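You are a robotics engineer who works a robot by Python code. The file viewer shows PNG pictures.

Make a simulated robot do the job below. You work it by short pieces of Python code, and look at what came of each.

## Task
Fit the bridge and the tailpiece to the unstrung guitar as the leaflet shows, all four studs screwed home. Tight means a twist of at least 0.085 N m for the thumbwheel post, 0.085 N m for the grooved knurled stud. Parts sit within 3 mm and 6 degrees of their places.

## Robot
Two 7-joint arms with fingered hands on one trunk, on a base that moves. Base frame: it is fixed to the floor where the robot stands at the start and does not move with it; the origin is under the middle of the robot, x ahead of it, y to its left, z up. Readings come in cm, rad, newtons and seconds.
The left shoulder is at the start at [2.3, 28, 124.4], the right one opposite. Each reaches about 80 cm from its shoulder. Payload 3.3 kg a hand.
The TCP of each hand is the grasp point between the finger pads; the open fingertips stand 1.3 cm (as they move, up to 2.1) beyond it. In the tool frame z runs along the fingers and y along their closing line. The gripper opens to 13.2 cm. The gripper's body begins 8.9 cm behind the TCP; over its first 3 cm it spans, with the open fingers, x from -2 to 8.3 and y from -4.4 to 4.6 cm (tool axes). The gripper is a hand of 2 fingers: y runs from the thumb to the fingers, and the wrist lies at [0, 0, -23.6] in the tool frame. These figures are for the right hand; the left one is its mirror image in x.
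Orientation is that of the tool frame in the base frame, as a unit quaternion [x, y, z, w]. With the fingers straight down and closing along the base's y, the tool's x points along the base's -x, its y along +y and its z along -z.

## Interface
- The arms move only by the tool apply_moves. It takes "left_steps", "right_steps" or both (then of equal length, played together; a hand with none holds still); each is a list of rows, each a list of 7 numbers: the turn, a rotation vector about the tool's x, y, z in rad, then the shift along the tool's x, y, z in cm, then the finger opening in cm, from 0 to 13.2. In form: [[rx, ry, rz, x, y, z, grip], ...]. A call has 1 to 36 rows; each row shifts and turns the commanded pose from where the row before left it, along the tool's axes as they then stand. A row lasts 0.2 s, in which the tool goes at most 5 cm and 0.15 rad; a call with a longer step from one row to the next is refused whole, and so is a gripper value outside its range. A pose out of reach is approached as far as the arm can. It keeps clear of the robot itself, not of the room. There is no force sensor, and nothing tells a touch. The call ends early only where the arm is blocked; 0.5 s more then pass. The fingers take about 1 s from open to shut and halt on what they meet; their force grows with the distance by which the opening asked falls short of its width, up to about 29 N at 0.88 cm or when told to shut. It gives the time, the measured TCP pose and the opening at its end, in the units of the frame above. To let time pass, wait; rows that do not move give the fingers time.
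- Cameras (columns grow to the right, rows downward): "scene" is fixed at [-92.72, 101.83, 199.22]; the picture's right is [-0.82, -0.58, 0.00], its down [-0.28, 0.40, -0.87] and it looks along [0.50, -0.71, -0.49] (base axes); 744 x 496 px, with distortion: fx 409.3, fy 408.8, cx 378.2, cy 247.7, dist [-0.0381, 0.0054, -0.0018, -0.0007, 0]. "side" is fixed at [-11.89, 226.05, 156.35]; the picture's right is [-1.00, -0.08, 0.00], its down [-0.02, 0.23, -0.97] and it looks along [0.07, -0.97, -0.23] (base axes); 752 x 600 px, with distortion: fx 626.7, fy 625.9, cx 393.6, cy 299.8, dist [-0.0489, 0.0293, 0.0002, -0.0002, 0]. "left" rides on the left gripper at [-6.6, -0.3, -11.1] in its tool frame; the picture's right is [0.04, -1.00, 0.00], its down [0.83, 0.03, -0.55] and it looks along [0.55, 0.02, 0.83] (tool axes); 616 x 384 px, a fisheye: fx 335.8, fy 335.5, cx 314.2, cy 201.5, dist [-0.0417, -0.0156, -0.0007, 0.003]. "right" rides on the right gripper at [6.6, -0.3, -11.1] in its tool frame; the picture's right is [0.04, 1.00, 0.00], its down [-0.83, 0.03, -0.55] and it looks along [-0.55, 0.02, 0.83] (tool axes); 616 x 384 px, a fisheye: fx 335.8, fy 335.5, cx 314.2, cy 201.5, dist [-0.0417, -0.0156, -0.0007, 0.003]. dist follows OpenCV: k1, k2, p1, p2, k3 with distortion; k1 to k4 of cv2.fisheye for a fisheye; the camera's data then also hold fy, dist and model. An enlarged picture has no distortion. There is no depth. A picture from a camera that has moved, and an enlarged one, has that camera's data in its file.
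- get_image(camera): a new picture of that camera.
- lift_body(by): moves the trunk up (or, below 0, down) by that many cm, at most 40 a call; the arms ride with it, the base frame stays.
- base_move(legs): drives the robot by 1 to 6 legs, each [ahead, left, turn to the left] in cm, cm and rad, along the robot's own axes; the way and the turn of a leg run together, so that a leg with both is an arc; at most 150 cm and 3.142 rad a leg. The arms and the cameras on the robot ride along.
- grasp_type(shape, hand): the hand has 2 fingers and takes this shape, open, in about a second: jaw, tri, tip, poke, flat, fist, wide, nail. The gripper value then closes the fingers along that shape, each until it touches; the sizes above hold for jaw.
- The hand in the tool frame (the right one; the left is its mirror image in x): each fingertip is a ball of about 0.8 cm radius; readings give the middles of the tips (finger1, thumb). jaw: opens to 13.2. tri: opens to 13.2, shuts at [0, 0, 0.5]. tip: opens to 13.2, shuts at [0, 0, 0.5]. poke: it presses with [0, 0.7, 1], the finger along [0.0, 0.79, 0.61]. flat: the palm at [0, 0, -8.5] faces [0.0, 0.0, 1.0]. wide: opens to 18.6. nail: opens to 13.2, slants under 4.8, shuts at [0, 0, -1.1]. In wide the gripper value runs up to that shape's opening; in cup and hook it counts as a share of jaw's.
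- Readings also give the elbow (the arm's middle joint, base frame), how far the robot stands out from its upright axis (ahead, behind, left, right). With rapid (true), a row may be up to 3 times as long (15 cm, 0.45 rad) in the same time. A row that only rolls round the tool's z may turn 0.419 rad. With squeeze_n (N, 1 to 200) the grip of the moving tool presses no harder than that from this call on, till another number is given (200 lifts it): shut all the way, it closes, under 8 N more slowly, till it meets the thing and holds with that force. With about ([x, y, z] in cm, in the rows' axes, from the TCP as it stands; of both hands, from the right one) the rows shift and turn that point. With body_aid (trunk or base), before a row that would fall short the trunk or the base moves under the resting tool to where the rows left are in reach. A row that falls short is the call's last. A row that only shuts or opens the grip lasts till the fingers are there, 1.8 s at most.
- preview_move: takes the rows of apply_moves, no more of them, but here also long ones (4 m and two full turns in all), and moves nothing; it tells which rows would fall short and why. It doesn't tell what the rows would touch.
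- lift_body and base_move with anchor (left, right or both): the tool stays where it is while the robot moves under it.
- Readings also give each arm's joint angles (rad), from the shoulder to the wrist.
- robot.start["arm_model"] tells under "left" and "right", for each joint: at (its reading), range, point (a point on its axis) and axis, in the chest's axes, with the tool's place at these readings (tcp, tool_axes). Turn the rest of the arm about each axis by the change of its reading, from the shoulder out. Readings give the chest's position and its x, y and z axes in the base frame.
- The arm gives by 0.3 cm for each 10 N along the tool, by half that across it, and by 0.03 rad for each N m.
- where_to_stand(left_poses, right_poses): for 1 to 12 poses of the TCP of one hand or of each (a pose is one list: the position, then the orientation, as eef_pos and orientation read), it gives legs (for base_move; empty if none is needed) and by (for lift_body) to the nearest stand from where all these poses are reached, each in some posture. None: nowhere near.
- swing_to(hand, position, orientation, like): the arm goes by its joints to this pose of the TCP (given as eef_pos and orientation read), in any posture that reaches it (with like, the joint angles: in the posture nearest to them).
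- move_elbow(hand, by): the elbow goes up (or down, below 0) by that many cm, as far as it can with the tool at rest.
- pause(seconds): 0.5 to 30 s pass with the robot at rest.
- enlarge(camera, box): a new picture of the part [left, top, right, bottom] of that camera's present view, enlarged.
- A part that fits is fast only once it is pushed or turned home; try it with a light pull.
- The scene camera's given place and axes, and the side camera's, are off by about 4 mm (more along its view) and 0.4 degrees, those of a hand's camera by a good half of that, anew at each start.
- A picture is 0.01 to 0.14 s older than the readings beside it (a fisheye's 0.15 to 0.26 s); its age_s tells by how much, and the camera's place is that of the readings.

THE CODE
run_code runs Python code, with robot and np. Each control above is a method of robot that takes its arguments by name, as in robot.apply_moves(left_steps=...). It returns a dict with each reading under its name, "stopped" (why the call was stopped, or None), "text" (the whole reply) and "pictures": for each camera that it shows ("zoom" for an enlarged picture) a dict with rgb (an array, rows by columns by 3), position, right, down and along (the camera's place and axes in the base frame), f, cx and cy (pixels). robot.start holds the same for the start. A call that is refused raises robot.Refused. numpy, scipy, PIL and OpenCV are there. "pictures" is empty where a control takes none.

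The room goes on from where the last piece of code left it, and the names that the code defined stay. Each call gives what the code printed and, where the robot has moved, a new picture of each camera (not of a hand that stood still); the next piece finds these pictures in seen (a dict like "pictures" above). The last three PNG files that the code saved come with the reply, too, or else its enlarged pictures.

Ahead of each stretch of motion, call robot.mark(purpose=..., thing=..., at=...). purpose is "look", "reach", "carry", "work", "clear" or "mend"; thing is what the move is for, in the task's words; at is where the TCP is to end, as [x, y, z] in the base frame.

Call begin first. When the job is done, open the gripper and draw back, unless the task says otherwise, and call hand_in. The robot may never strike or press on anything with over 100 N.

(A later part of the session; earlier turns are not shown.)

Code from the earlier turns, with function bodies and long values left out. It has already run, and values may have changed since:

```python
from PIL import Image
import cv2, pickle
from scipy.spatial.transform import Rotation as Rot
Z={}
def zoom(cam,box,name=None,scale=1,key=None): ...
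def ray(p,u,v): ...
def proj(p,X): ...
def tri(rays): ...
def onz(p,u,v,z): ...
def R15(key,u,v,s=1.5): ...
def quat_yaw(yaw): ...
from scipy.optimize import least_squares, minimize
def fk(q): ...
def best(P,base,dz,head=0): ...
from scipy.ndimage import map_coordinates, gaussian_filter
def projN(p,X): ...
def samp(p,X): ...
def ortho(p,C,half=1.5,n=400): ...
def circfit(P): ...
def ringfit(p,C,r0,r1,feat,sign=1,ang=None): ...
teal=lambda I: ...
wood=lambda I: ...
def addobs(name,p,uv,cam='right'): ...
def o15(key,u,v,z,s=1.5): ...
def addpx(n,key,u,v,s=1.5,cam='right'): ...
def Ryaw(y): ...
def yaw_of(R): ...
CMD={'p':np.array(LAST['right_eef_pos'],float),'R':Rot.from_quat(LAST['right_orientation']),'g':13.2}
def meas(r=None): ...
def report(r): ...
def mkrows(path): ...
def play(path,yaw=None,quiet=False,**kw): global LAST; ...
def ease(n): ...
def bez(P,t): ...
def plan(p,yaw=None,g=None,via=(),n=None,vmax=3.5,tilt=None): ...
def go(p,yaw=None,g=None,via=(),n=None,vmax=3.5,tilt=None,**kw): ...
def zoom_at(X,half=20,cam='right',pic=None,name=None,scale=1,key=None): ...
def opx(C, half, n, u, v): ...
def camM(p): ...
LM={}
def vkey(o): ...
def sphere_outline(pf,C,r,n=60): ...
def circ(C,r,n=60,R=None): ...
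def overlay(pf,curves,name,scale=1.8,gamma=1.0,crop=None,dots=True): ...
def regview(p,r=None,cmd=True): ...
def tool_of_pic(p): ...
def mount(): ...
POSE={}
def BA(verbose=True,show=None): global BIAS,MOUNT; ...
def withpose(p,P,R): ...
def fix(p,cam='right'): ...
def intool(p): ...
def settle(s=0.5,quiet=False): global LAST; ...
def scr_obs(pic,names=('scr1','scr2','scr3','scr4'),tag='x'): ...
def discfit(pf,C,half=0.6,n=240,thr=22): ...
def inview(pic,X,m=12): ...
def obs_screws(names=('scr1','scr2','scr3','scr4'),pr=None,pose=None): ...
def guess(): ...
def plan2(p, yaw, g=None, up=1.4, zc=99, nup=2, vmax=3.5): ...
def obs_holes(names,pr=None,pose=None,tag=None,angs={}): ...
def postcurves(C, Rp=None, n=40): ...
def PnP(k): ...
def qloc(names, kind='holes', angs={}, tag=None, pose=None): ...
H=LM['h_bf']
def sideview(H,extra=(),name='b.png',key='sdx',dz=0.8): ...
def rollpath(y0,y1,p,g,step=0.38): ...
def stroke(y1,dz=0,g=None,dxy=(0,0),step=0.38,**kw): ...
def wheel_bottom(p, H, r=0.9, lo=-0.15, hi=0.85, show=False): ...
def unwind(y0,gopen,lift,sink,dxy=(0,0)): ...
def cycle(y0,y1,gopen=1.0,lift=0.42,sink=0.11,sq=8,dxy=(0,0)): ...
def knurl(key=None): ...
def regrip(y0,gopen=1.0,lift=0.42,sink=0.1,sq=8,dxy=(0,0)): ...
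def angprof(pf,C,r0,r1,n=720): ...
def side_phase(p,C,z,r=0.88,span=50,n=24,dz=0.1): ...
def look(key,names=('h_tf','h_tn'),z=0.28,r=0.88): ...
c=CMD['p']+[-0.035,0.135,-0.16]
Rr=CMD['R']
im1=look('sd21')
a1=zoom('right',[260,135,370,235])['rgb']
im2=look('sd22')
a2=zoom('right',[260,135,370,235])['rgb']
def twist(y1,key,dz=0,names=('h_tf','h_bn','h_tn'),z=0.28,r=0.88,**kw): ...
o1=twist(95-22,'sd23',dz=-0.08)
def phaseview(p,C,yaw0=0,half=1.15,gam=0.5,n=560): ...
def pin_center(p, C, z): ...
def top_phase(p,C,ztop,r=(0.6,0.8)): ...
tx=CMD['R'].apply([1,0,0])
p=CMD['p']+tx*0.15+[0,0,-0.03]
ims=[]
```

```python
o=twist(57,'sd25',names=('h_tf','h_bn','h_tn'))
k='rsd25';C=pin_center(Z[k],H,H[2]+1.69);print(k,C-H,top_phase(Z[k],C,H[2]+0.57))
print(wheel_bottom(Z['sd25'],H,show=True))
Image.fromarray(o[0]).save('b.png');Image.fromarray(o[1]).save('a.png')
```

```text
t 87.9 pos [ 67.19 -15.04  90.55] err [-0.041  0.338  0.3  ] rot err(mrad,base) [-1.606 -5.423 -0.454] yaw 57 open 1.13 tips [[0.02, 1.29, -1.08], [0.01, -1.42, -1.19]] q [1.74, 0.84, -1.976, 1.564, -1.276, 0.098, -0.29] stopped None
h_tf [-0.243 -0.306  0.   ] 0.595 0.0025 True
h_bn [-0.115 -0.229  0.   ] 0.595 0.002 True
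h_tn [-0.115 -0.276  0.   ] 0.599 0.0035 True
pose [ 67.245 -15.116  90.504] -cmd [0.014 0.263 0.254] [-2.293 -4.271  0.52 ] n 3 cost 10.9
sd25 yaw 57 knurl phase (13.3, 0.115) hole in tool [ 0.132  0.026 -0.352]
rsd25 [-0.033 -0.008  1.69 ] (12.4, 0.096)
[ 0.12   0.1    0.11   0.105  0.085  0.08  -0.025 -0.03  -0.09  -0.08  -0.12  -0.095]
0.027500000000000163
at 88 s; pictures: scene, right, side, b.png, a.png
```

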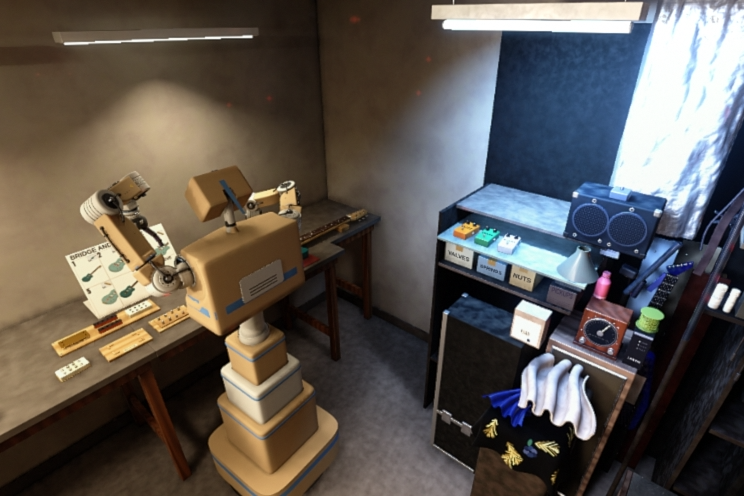

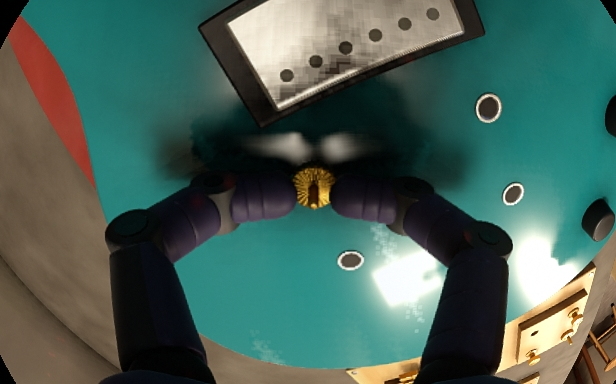

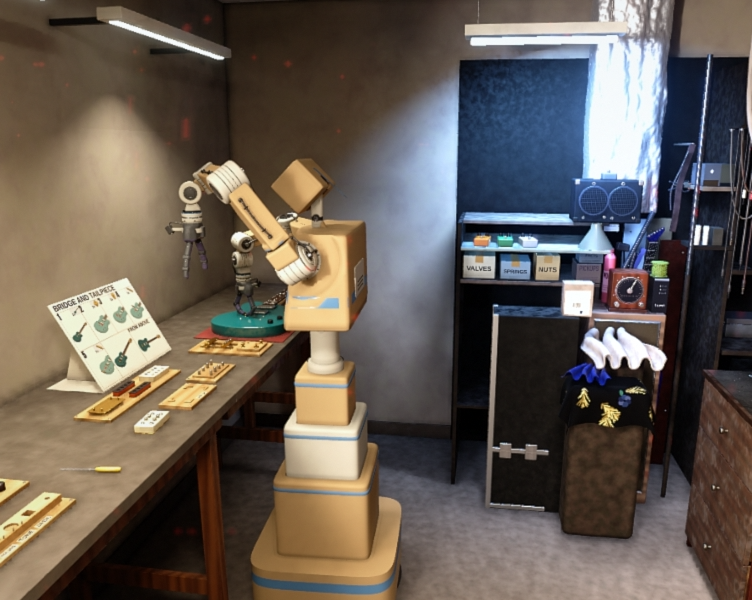

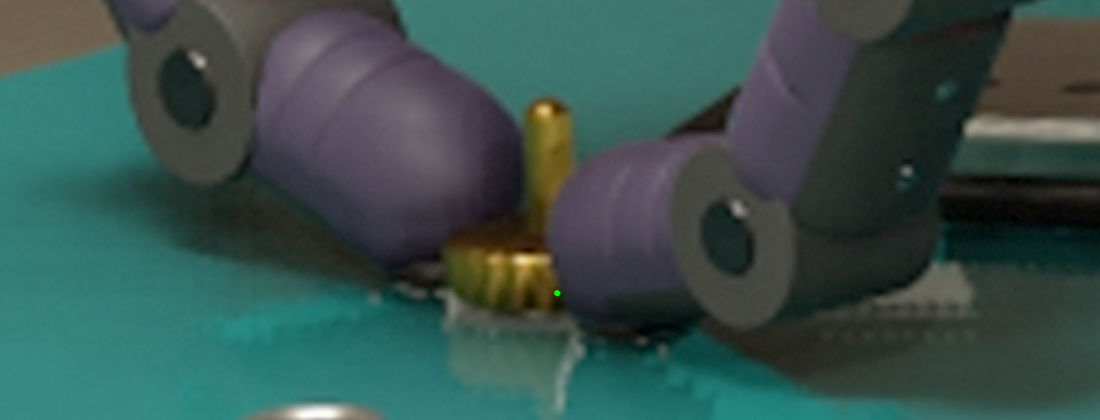

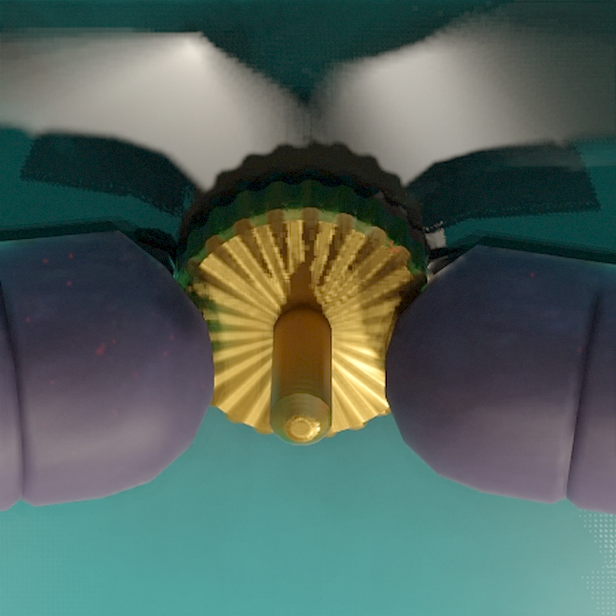

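```python
o=twist(45,'sd26',names=('h_tf','h_bn','h_tn'),squeeze_n=29)
k='rsd26';C=pin_center(Z[k],H,H[2]+1.69);print(k,C-H,top_phase(Z[k],C,H[2]+0.57))
full26=robot.get_image(camera='right')['pictures']['right']
Z['w26']=zoom('right',[180,0,560,290])
Image.fromarray(o[0]).save('b.png');Image.fromarray(o[1]).save('a.png')
```

```text
t 89.1 pos [ 67.27 -15.12  90.57] err [0.039 0.258 0.32 ] rot err(mrad,base) [-4.779 -4.145  3.107] yaw 45 open 1.04 tips [[0.02, 1.29, -1.08], [0.01, -1.42, -1.19]] q [1.744, 0.836, -1.983, 1.566, -1.274, 0.099, -0.08] stopped None
h_tf [-0.304 -0.295  0.   ] 0.596 0.0023 True
h_bn [-0.18  -0.214  0.   ] 0.593 0.0015 True
h_tn [-0.172 -0.259  0.   ] 0.597 0.0029 True
pose [ 67.293 -15.129  90.514] -cmd [0.062 0.25  0.264] [-3.041 -3.375  0.605] n 3 cost 6.7
sd26 yaw 45 knurl phase (0.5, 0.008) hole in tool [ 0.159  0.041 -0.342]
rsd26 [-0.133  0.063  1.69 ] (4.9, 0.072)
at 89 s; pictures: scene, right, side, b.png, a.png
```

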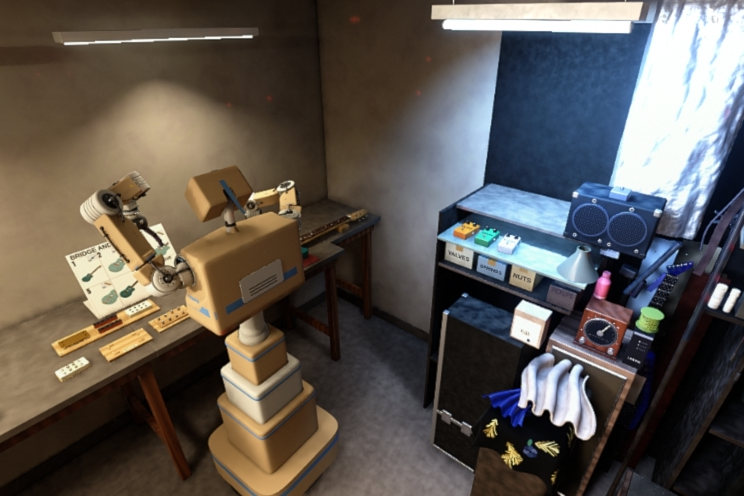

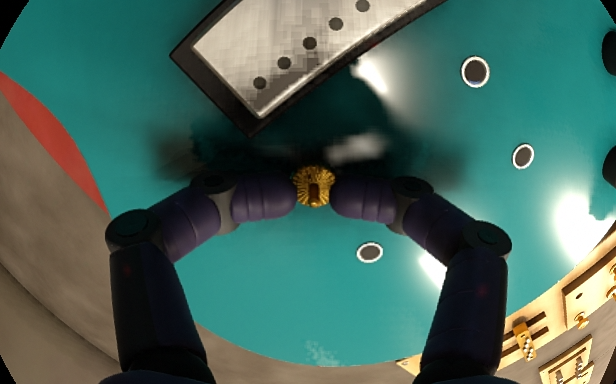

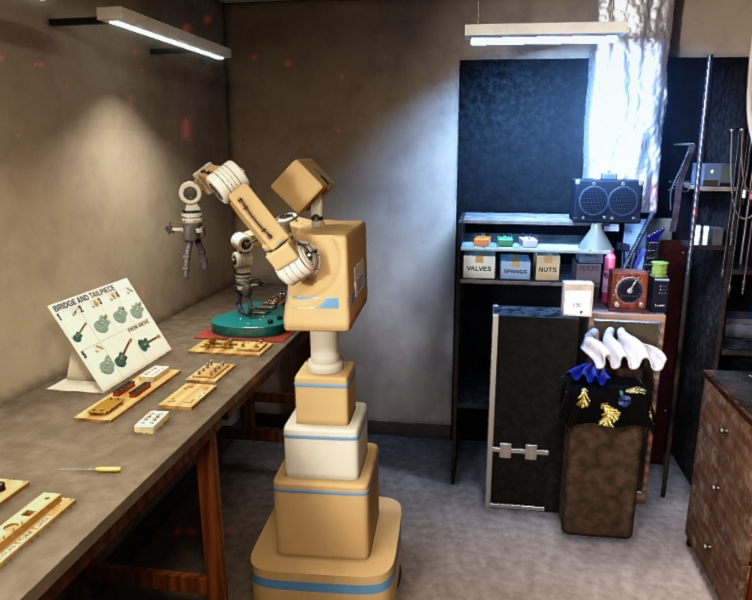

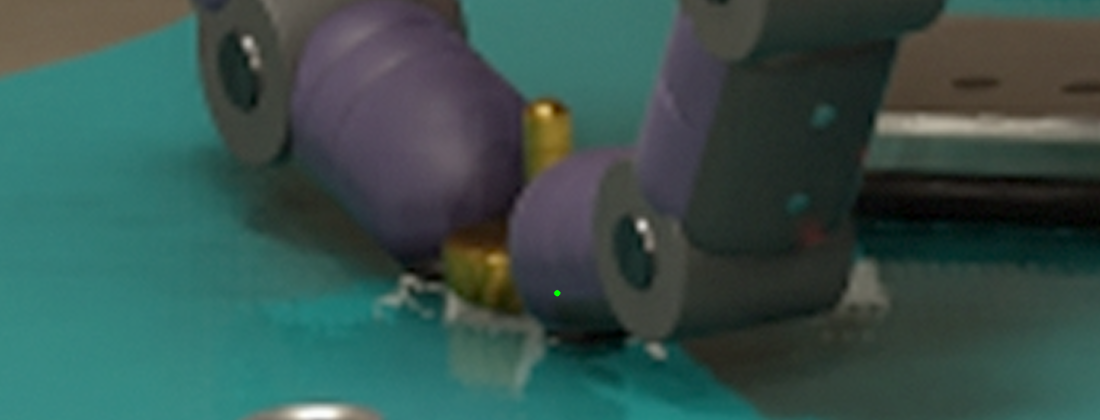

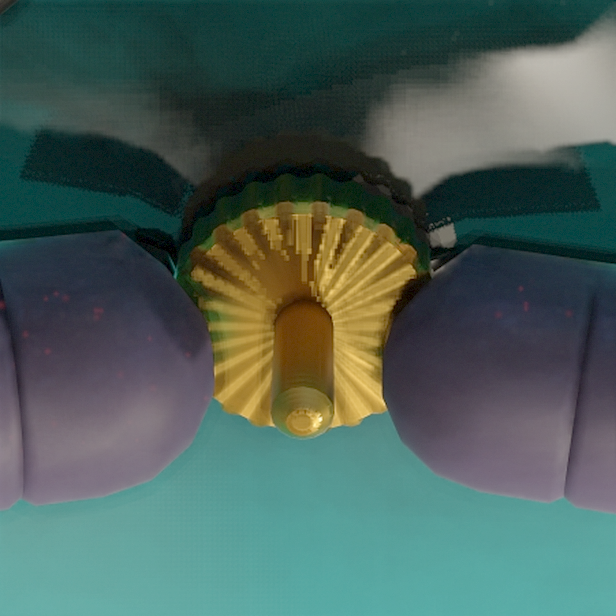

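```python
def ringobs(names,pose,pr):
    out={}
    for n in names:
        if not inview(withpose(pr,*pose),LM[n]): continue
        p=zoom_at(LM[n],30,pic=withpose(pr,*pose));pf=withpose(p,*pose)
        if n.startswith('pp'):
            C,r,e=ringfit(pf,LM[n],0.1,0.36,lambda I:np.log(I.sum(-1)+15)); ok=0.15<r<0.3 and e<0.012
        else:
            C,r,e=ringfit(pf,LM[n],0.35,0.85,teal); ok=0.57<r<0.66 and e<0.012
        if ok: out[n]=C
        else: print('bad',n,C-LM[n],r,e)
    return out
pose26=POSE[vkey((None,'right',Z['rsd26']))]
pf=fix(full26)
for i,uv in enumerate([(259,83),(284,63),(309,43),(335,24)]): LM['pp%d'%i]=onz(pf,*uv,91.6)
NM=['h_tf','h_bn','h_tn','pp0','pp1','pp2','pp3']
before=ringobs(NM,pose26,full26);print(before)
robot.mark(purpose="clear",thing="thumbwheel post",at=[67.15,-15.2,95])
play([(CMD['p'],CMD['R'],2.5)],quiet=True);settle(0.5)
pr=robot.get_image(camera='right')['pictures']['right']
after=ringobs(NM,pose26,pr);print(after)
def relpose(before,after,pose):
    names=[n for n in before if n in after];tm,Mm=mount();P,R=pose;c=P+R@tm
    def res(x):
        Rr=Rot.from_rotvec(x[3:]).as_matrix();c2=P+x[:3]+Rr@(c-P);out=[]
        for n in names:
            d=Rr@(after[n]-c);d/=np.linalg.norm(d);v=before[n]-c2;out.append((v-d*(v@d))/0.003)
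        return np.r_[np.concatenate(out),x[3:5]/0.005]
    s=least_squares(res,np.zeros(6));sd=np.sqrt(np.diag(np.linalg.inv(s.jac.T@s.jac)))
    print('shift',s.x[:3],'rot mrad',s.x[3:]*1000,'sd',sd[3:]*1000,'cost',round(s.cost,1),names)
relpose(before,after,pose26)
P,R=qloc(['h_tf','h_bn','h_tn']);zoom('right',[260,135,370,235],key='r27')
sideview(H,key='sd27');print(wheel_bottom(Z['sd27'],H,show=True),side_phase(Z['sd27'],H,0.28))
C=pin_center(Z['r27'],H,H[2]+1.69);print(C-H,top_phase(Z['r27'],C,H[2]+0.57))
```

```text
{'h_tf': array([ 67.869, -10.759,  90.851]), 'h_bn': array([ 59.766, -14.675,  90.853]), 'h_tn': array([ 59.692, -10.154,  90.857]), 'pp0': array([ 65.667, -19.317,  91.6  ]), 'pp1': array([ 64.663, -19.243,  91.6  ]), 'pp2': array([ 63.66 , -19.169,  91.6  ]), 'pp3': array([ 62.654, -19.098,  91.6  ])}
t 91.1 pos [ 67.   -15.26  90.59] err [-0.231  0.118  0.34 ] rot err(mrad,base) [ 0.     0.    -1.355] yaw 45 open 2.29 tips [[-0.05, 2.03, -1.11], [0.04, -2.07, -1.07]] q [1.742, 0.838, -1.983, 1.562, -1.276, 0.103, -0.079] stopped None
bad pp0 [0.01  0.202 0.   ] 0.2689111920557035 0.035507710809533466
bad pp1 [0.025 0.19  0.   ] 0.25271488375820356 0.056369025988600496
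bad pp2 [-0.033  0.003  0.   ] 0.2413812378556838 0.030641005538427718
bad pp3 [-0.077  0.093  0.   ] 0.28144140307154814 0.021188821802633873
{'h_tf': array([ 68.105, -10.529,  90.851]), 'h_bn': array([ 59.985, -14.535,  90.853]), 'h_tn': array([ 59.889, -10.011,  90.857])}
shift [-0.231 -0.168 -0.068] rot mrad [ 1.38   5.875 -5.503] sd [2.661 1.713 1.277] cost 0.8 ['h_tf', 'h_bn', 'h_tn']
h_tf [-0.071 -0.066  0.   ] 0.6 0.0026 True
h_bn [ 0.035 -0.076  0.   ] 0.594 0.0009 True
h_tn [ 0.022 -0.117  0.   ] 0.598 0.0039 True
pose [ 67.068 -15.289  90.449] -cmd [-0.164  0.09   0.199] [-1.564  1.219 -3.616] n 3 cost 6.4
[ 0.12   0.105  0.11   0.11   0.09   0.08  -0.13   0.365 -0.09   0.36  -0.15   0.215]
0.10750000000000023 (13.5, 0.088)
[-0.038 -0.003  1.69 ] (12.5, 0.073)
at 91 s; pictures: scene, right, side, b.png
```

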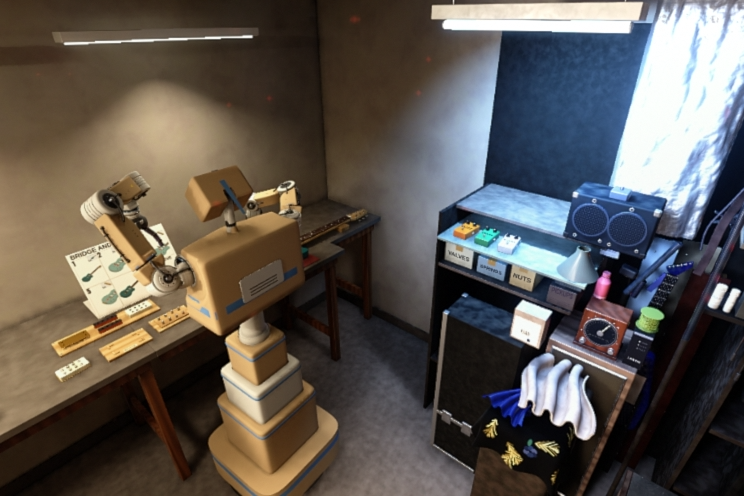

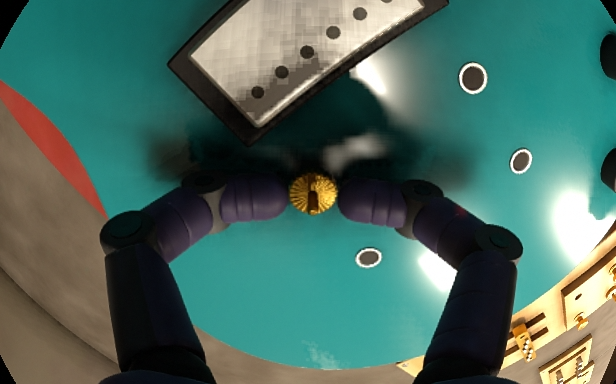

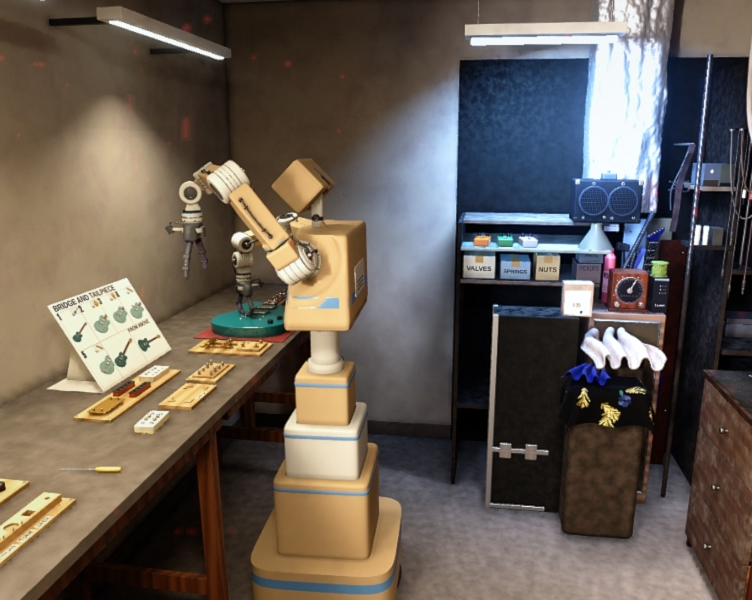

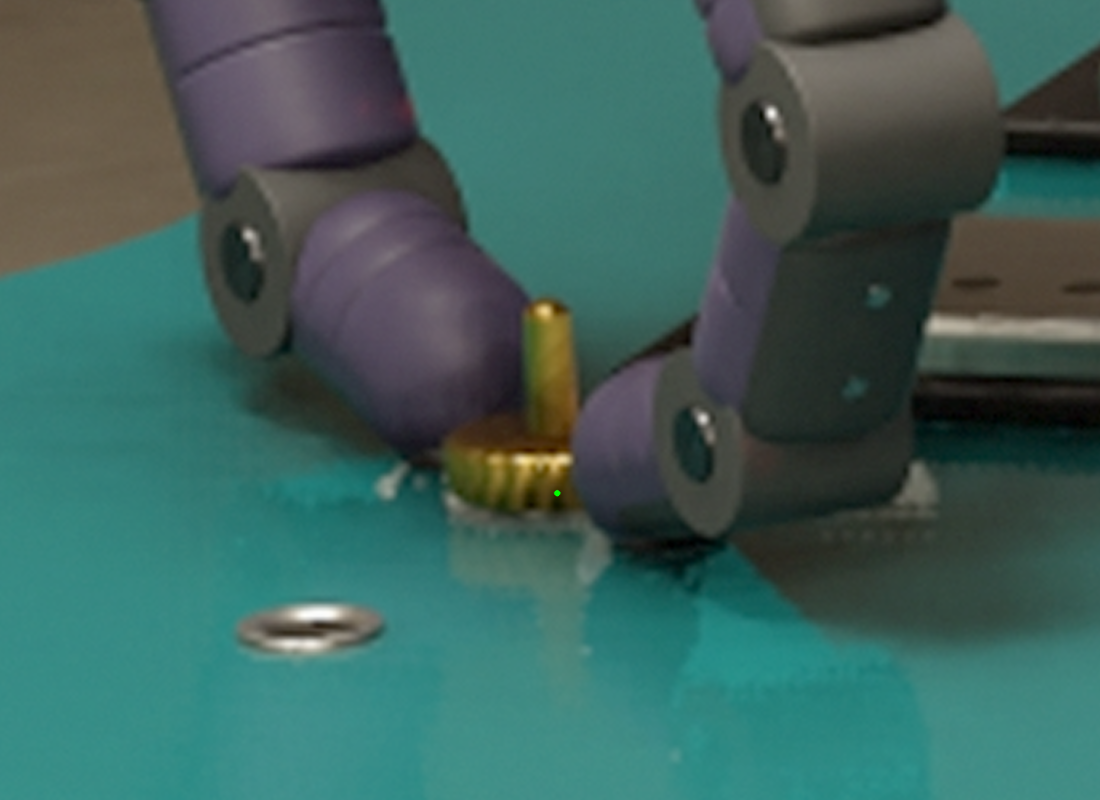

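```python
def ringobs(names,pose,pr,off=(0,0,0)):
    out={}
    for n in names:
        if not inview(withpose(pr,*pose),LM[n],6): continue
        p=zoom_at(LM[n],30,pic=withpose(pr,*pose));pf=withpose(p,*pose)
        if n.startswith('pp'):
            C,r,e=ringfit(pf,LM[n]+off,0.1,0.36,lambda I:np.log(I.sum(-1)+15)); ok=0.15<r<0.3 and e<0.012
        else:
            C,r,e=ringfit(pf,LM[n]+off,0.35,0.85,teal); ok=0.57<r<0.66 and e<0.012
        if ok: out[n]=C
        else: print('bad',n,C-LM[n],r,e)
    return out
for n in ['pp0','pp1','pp2','pp3']: LM[n]=before[n]
after=ringobs(NM,pose26,pr,np.array([0.26,0.2,0]));relpose(before,after,pose26)
```

```text
shift [-0.232 -0.169 -0.07 ] rot mrad [ 1.845  5.609 -5.762] sd [0.982 0.682 0.269] cost 1.3 ['h_tf', 'h_bn', 'h_tn', 'pp0', 'pp1', 'pp2', 'pp3']
at 91 s; pictures: 291_zoom.png, 292_zoom.png, 293_zoom.png
```

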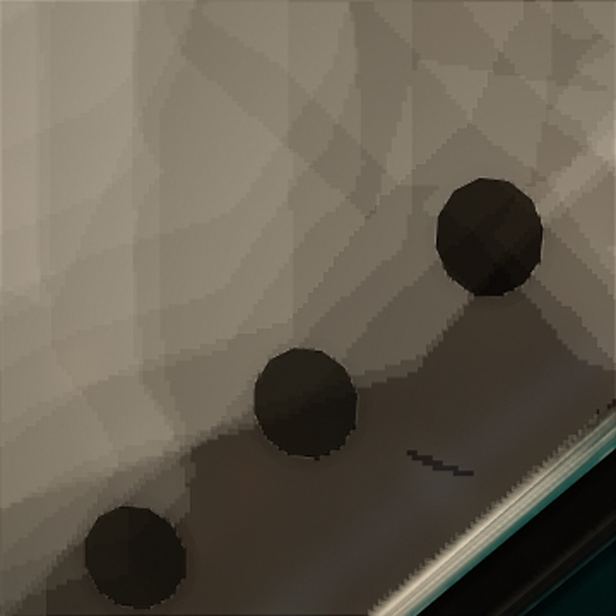

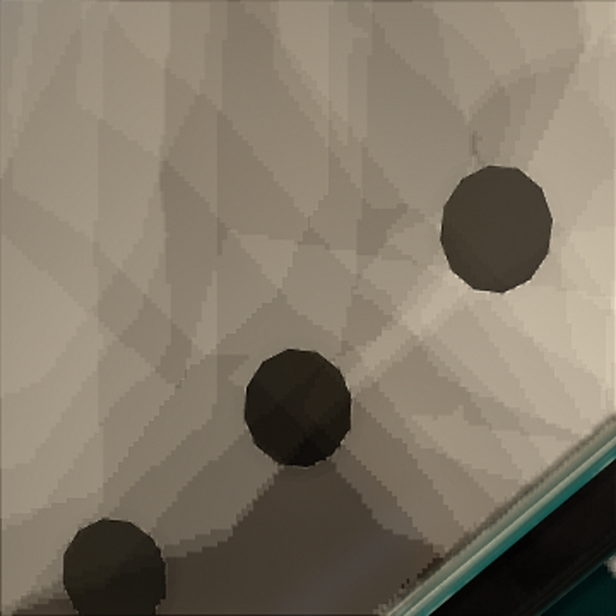

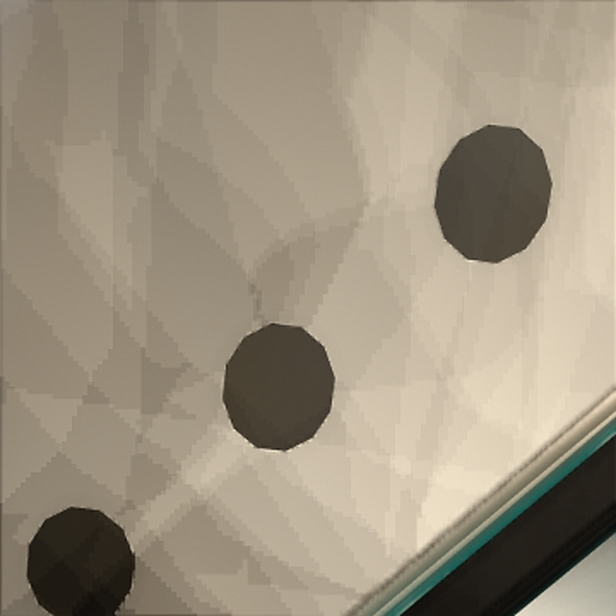

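```python
B=LM['postB_tip'];print(B)
robot.mark(purpose="reach",thing="thumbwheel post",at=[53.2,17.3,88.2])
tgt=np.array([B[0]+0.18,B[1]-0.12,88.8])
path,y=plan2(tgt,105,g=1.3,up=1.8,zc=99)
# finish narrowing the fingers early, well above the pin
n=len(path);path=[(p,R,2.5 if i<3 else 1.3) for i,(p,R,g) in enumerate(path)]
print(np.array([x[0] for x in path]));print(robot.preview_move(right_steps=mkrows(path))['text'])
```

```text
[53.222 17.369 89.598]
[[ 67.231 -15.378  91.15 ]
 [ 67.231 -15.378  92.05 ]
 [ 67.169 -15.232  92.836]
 [ 66.953 -14.723  93.656]
 [ 66.55  -13.772  94.466]
 [ 65.941 -12.334  95.219]
 [ 65.123 -10.406  95.875]
 [ 64.114  -8.024  96.395]
 [ 62.945  -5.265  96.747]
 [ 61.66   -2.236  96.907]
 [ 60.316   0.935  96.856]
 [ 58.972   4.106  96.587]
 [ 57.688   7.136  96.101]
 [ 56.519   9.895  95.409]
 [ 55.51   12.276  94.533]
 [ 54.692  14.205  93.505]
 [ 54.083  15.643  92.365]
 [ 53.68   16.594  91.162]
 [ 53.464  17.102  89.954]
 [ 53.402  17.249  88.8  ]]
every row is in reach
right fingertips at the last pose, as now bent (base frame): [[51.4, 16.8, 90.0], [55.4, 17.9, 90.0]]
at 91 s; pictures: scene, side
```

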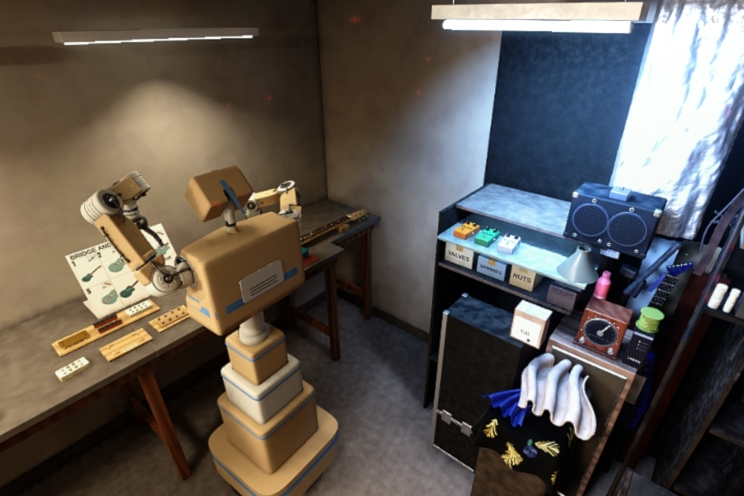

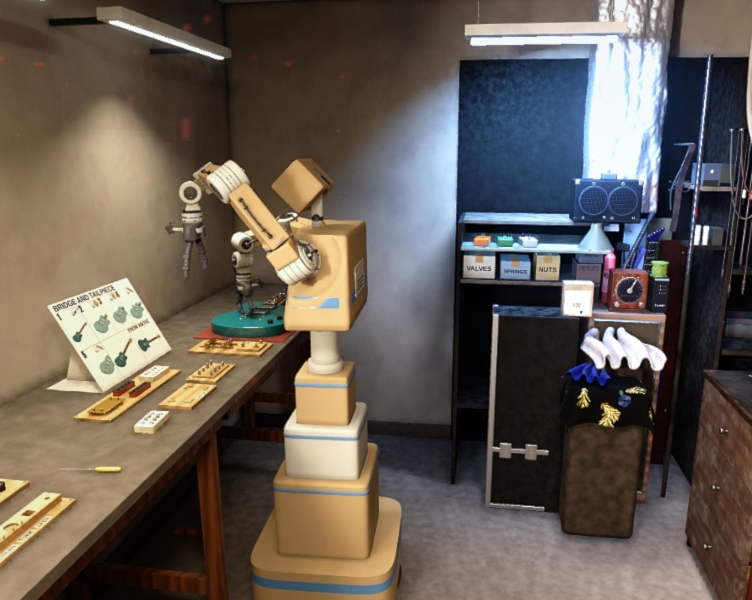

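```python
def arc_to(tgt,yaw,g,up=1.8,zc=99,down=(0.8,0.55,0.3),nup=2,gkeep=3):
    g0=CMD['g'];tgt=np.array(tgt,float);h=sum(down)
    path,y=plan2(tgt+[0,0,h],yaw,g=g,up=up,zc=zc,nup=nup)
    for d in down:
        h-=d;path.append((tgt+[0,0,h],path[-1][1],g))
    return [(p,R,g0 if i<gkeep else g) for i,(p,R,_) in enumerate(path)],y
path,y=arc_to(tgt,105,1.3)
play(path,y,quiet=True);settle(0.6)
P,R=qloc(['scr1','scr2','scr3','scr4'],'scr');print('post in tool',R.T@(B-P))
zoom('right',[260,125,370,235],key='r28')
C=pin_center(Z['r28'],B,B[2]);print(C-B,R.T@(C-P))
overlay(fix(Z['r28']),[circ(B-[0,0,1.13],0.88),B,C],'a.png',1.6,0.6)
sideview(B-[0,0,1.6],key='sd28');
```

```text
t 97.5 pos [53.31 17.35 88.93] err [-0.092  0.101  0.13 ] rot err(mrad,base) [ 0.848  4.39  -5.198] yaw 105 open 1.26 tips [[0.05, 1.4, -1.04], [0.03, -1.46, -1.16]] q [1.777, -0.059, -1.991, 1.97, -1.101, 0.017, 0.148] stopped None
scr1 [-0.092 -0.05   0.   ] 0.259 True
pose [53.329 17.403 88.892] -cmd [-0.073  0.154  0.092] [-2.528  2.161 -2.827] n 1 cost 4.0
post in tool [ 0.007  0.114 -0.706]
[0.013 0.033 0.   ] [-0.021  0.093 -0.706]
at 98 s; pictures: scene, right, side, a.png, b.png
```

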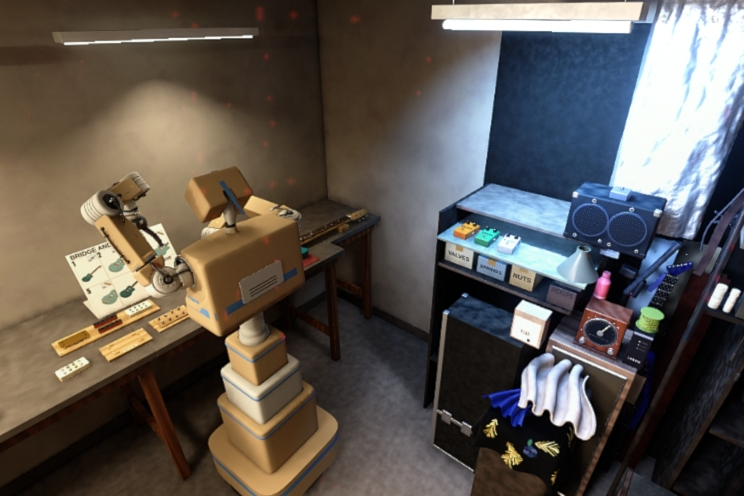

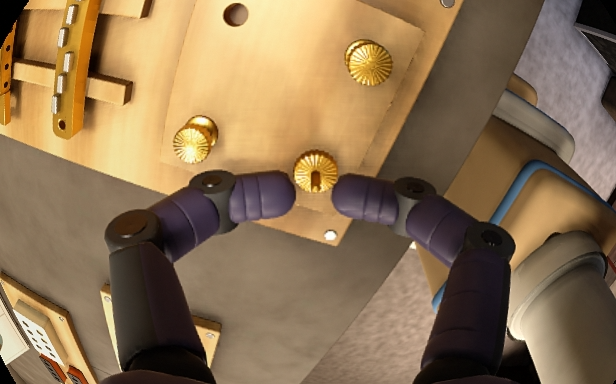

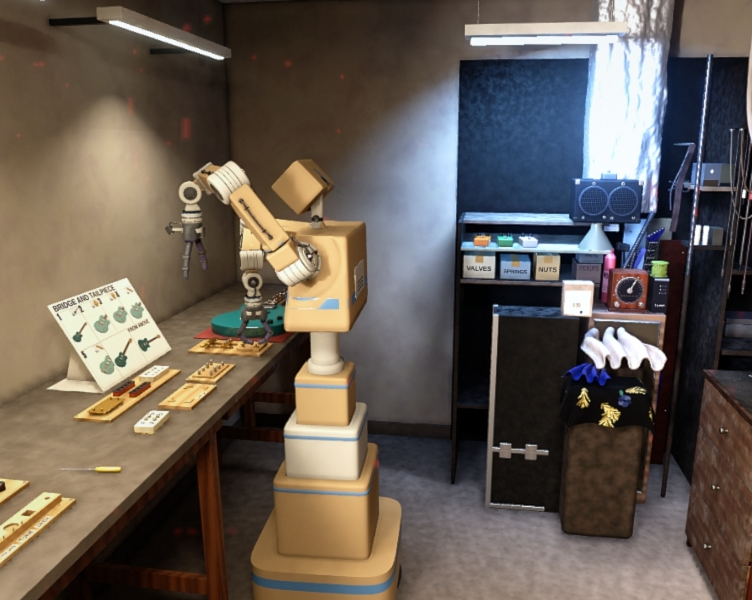

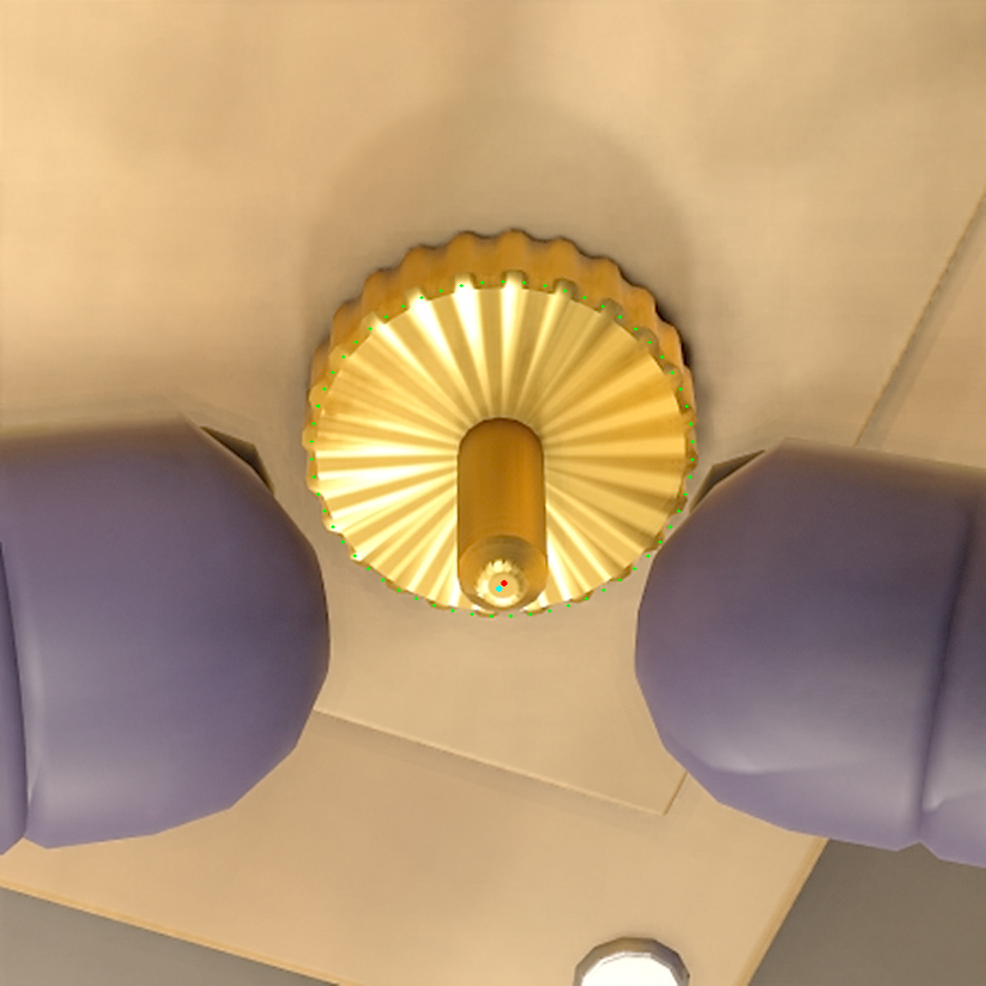

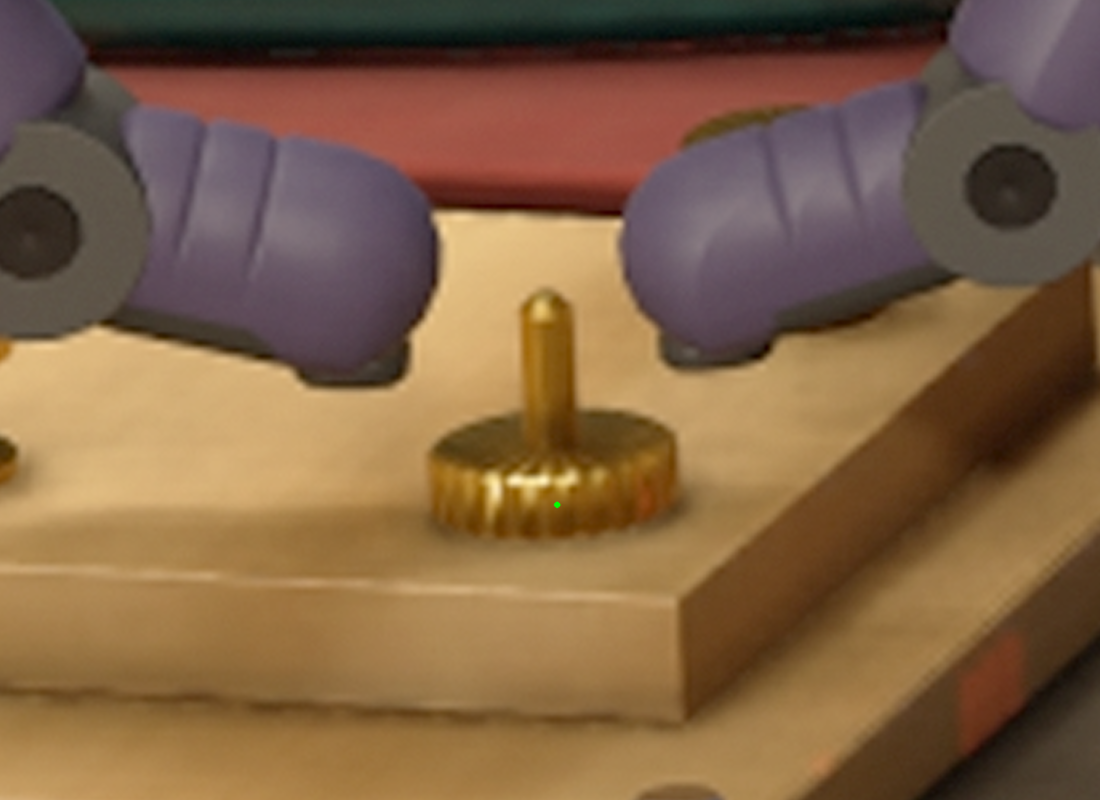

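```python
tgt=CMD['p']+CMD['R'].apply([0.01,0.09,0]);tgt[2]=88.08
path,y=plan(tgt,n=3)
path=[(p,R,0.8) for p,R,_ in path]
path+=[(path[-1][0],path[-1][1],0.8),(path[-1][0],path[-1][1],0.0)]
play(path,y,quiet=True,squeeze_n=8);settle(0.5)
P,R=qloc(['scr1','scr2','scr3','scr4'],'scr');print('post in tool',R.T@(B-P))
zoom('right',[260,125,370,235],key='r29')
overlay(fix(Z['r29']),[circ(B-[0,0,1.13],0.88),B],'a.png',1.6,0.6)
sideview(B-[0,0,1.6],key='sd29');
```

```text
t 100.1 pos [53.23 17.32 88.18] err [-0.087  0.104  0.1  ] rot err(mrad,base) [ 0.848  4.39  -5.198] yaw 105 open 0.18 tips [[-0.12, 0.81, -1.11], [-0.04, -0.94, -1.17]] q [1.759, -0.063, -2.004, 1.963, -1.096, -0.002, 0.145] stopped None
scr1 [-0.05  -0.075  0.   ] 0.258 True
pose [53.215 17.365 88.192] -cmd [-0.102  0.148  0.112] [-0.495  3.647 -3.453] n 1 cost 7.0
post in tool [-0.003 -0.002 -1.407]
at 100 s; pictures: scene, right, side, a.png, b.png
```

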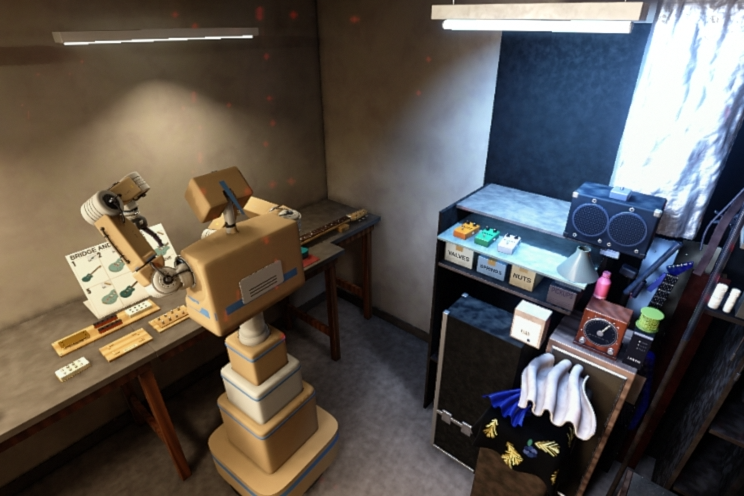

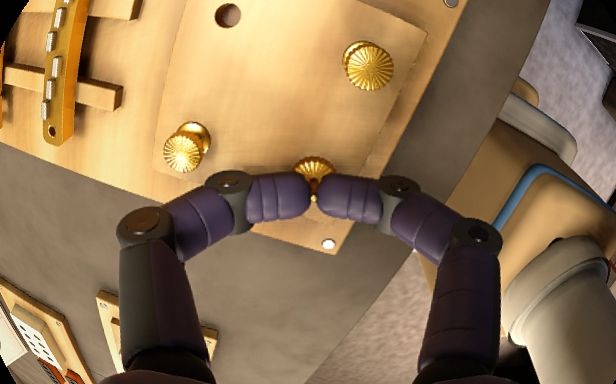

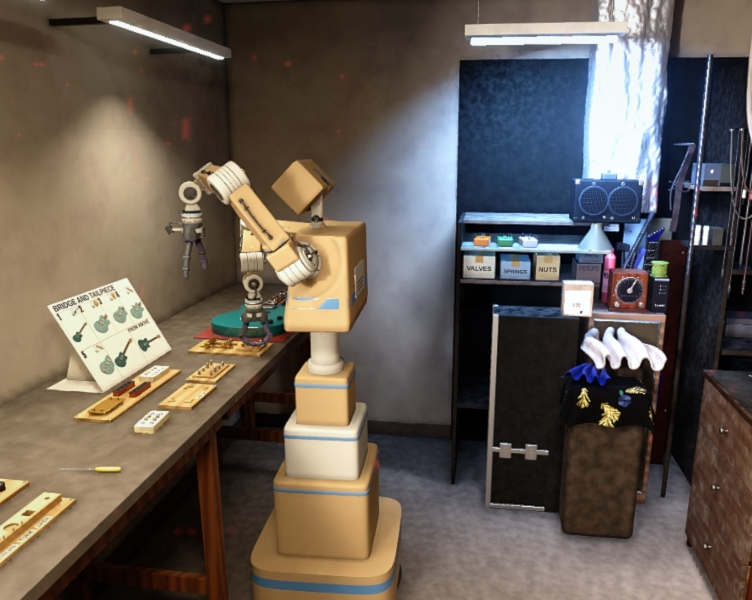

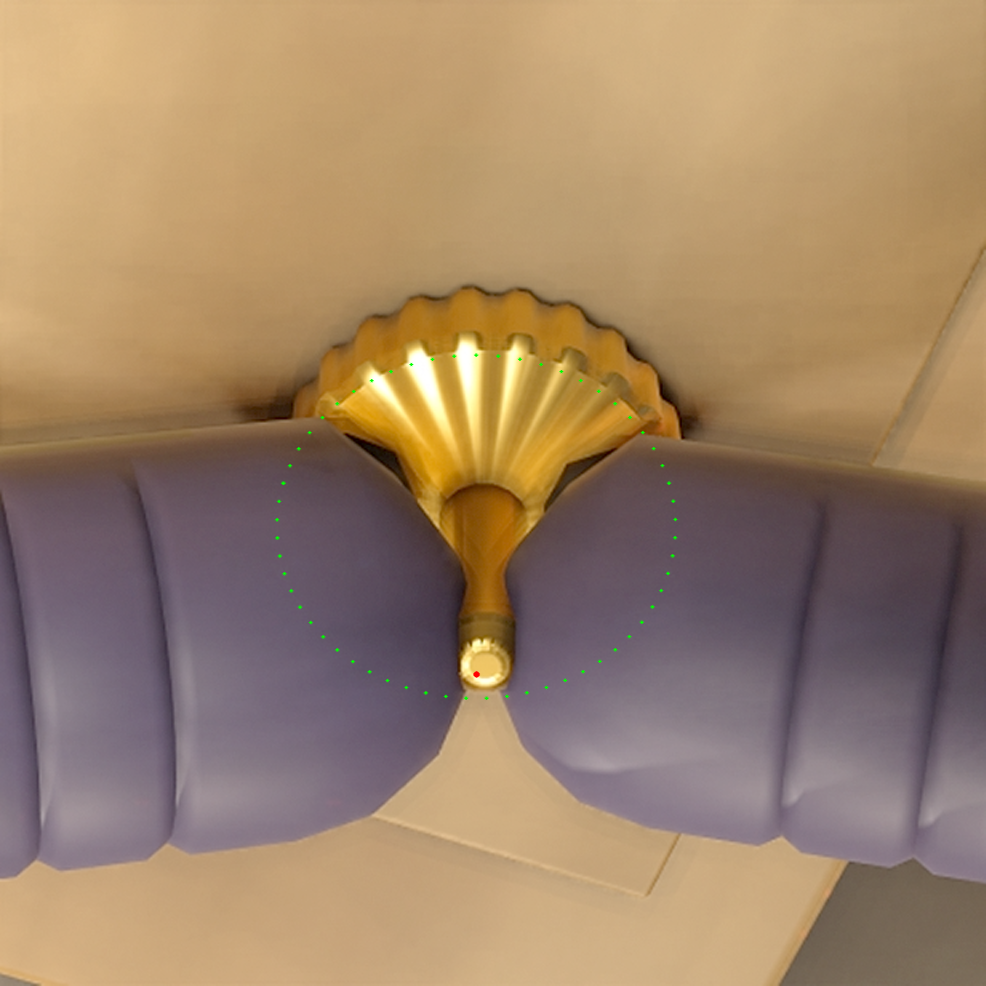

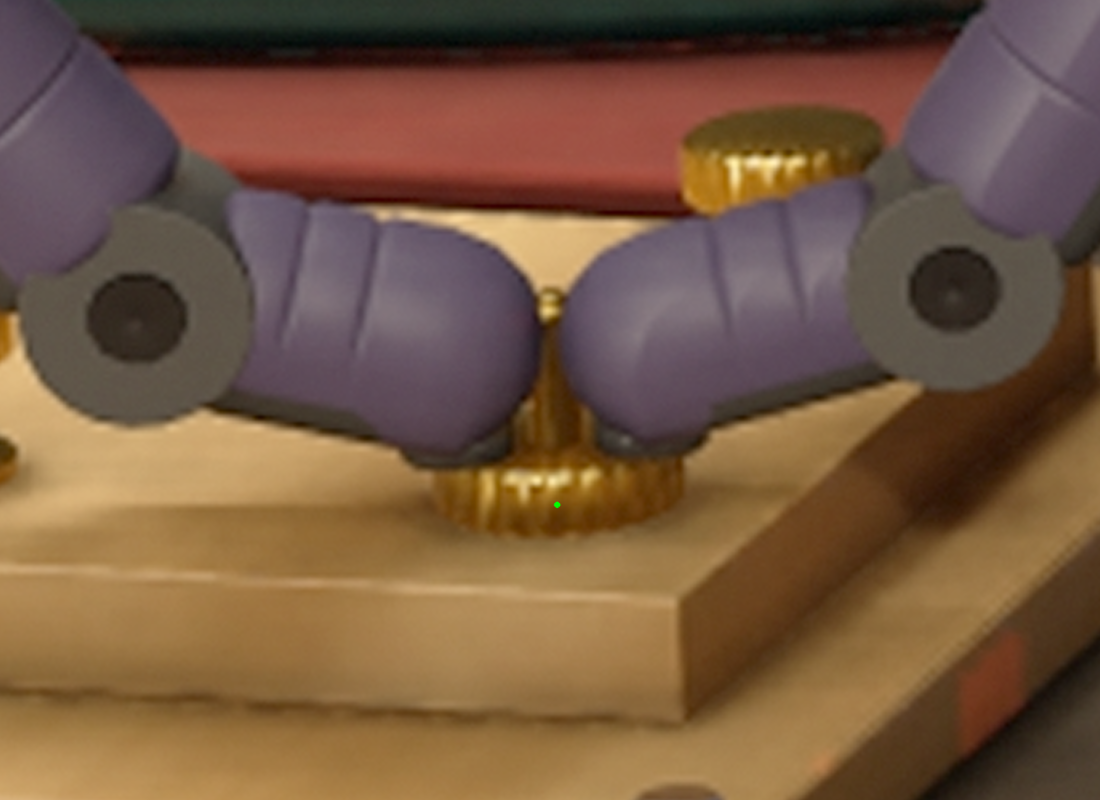

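```python
H1=LM['h_bf'].copy();H=LM['h_bn'].copy();print(H)
robot.mark(purpose="carry",thing="thumbwheel post",at=[59.77,-14.68,91.8])
tgt=H+[0.15,-0.17,1.6]
path,y=arc_to(tgt,200,0.0,up=1.5,zc=99.5,down=(0.6,0.3),nup=3)
print(len(path),robot.preview_move(right_steps=mkrows(path))['text'])
play(path,y,quiet=True);settle(0.6)
P,R=qloc(['h_tf','h_tn','h_bn']);print('hole in tool',R.T@(H-P))
zoom('right',[260,125,370,235],key='r30')
C=P+R@np.array([0.06,0.03,0.15])
overlay(fix(Z['r30']),postcurves(C)+[circ(H,0.6)],'a.png',1.6,0.6)
sideview(H,[C-[0,0,0.9]],key='sd30');
```

```text
[ 59.769 -14.678  90.853]
22 every row is in reach
right fingertips at the last pose, as now bent (base frame): [[60.1, -15.5, 93.7], [59.5, -13.9, 93.8]]
t 106.3 pos [ 59.78 -14.76  92.79] err [-0.139  0.088  0.337] rot err(mrad,base) [-0.    -0.    -3.313] yaw 200 open 0.01 tips [[-0.02, 0.91, -1.08], [-0.05, -0.77, -1.13]] q [2.047, 0.976, -2.269, 2.011, -1.189, 0.098, -2.538] stopped None
h_tn [ 0.106 -0.035  0.   ] 0.595 0.0009 True
h_bn [ 0.006 -0.03   0.   ] 0.702 0.0475 False
pose [ 59.72  -14.731  92.704] -cmd [-0.199  0.117  0.251] [-0.93   0.693 -3.168] n 1 cost 3.7
hole in tool [ 0.066 -0.034  1.851]
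at 106 s; pictures: scene, right, side, a.png, b.png
```

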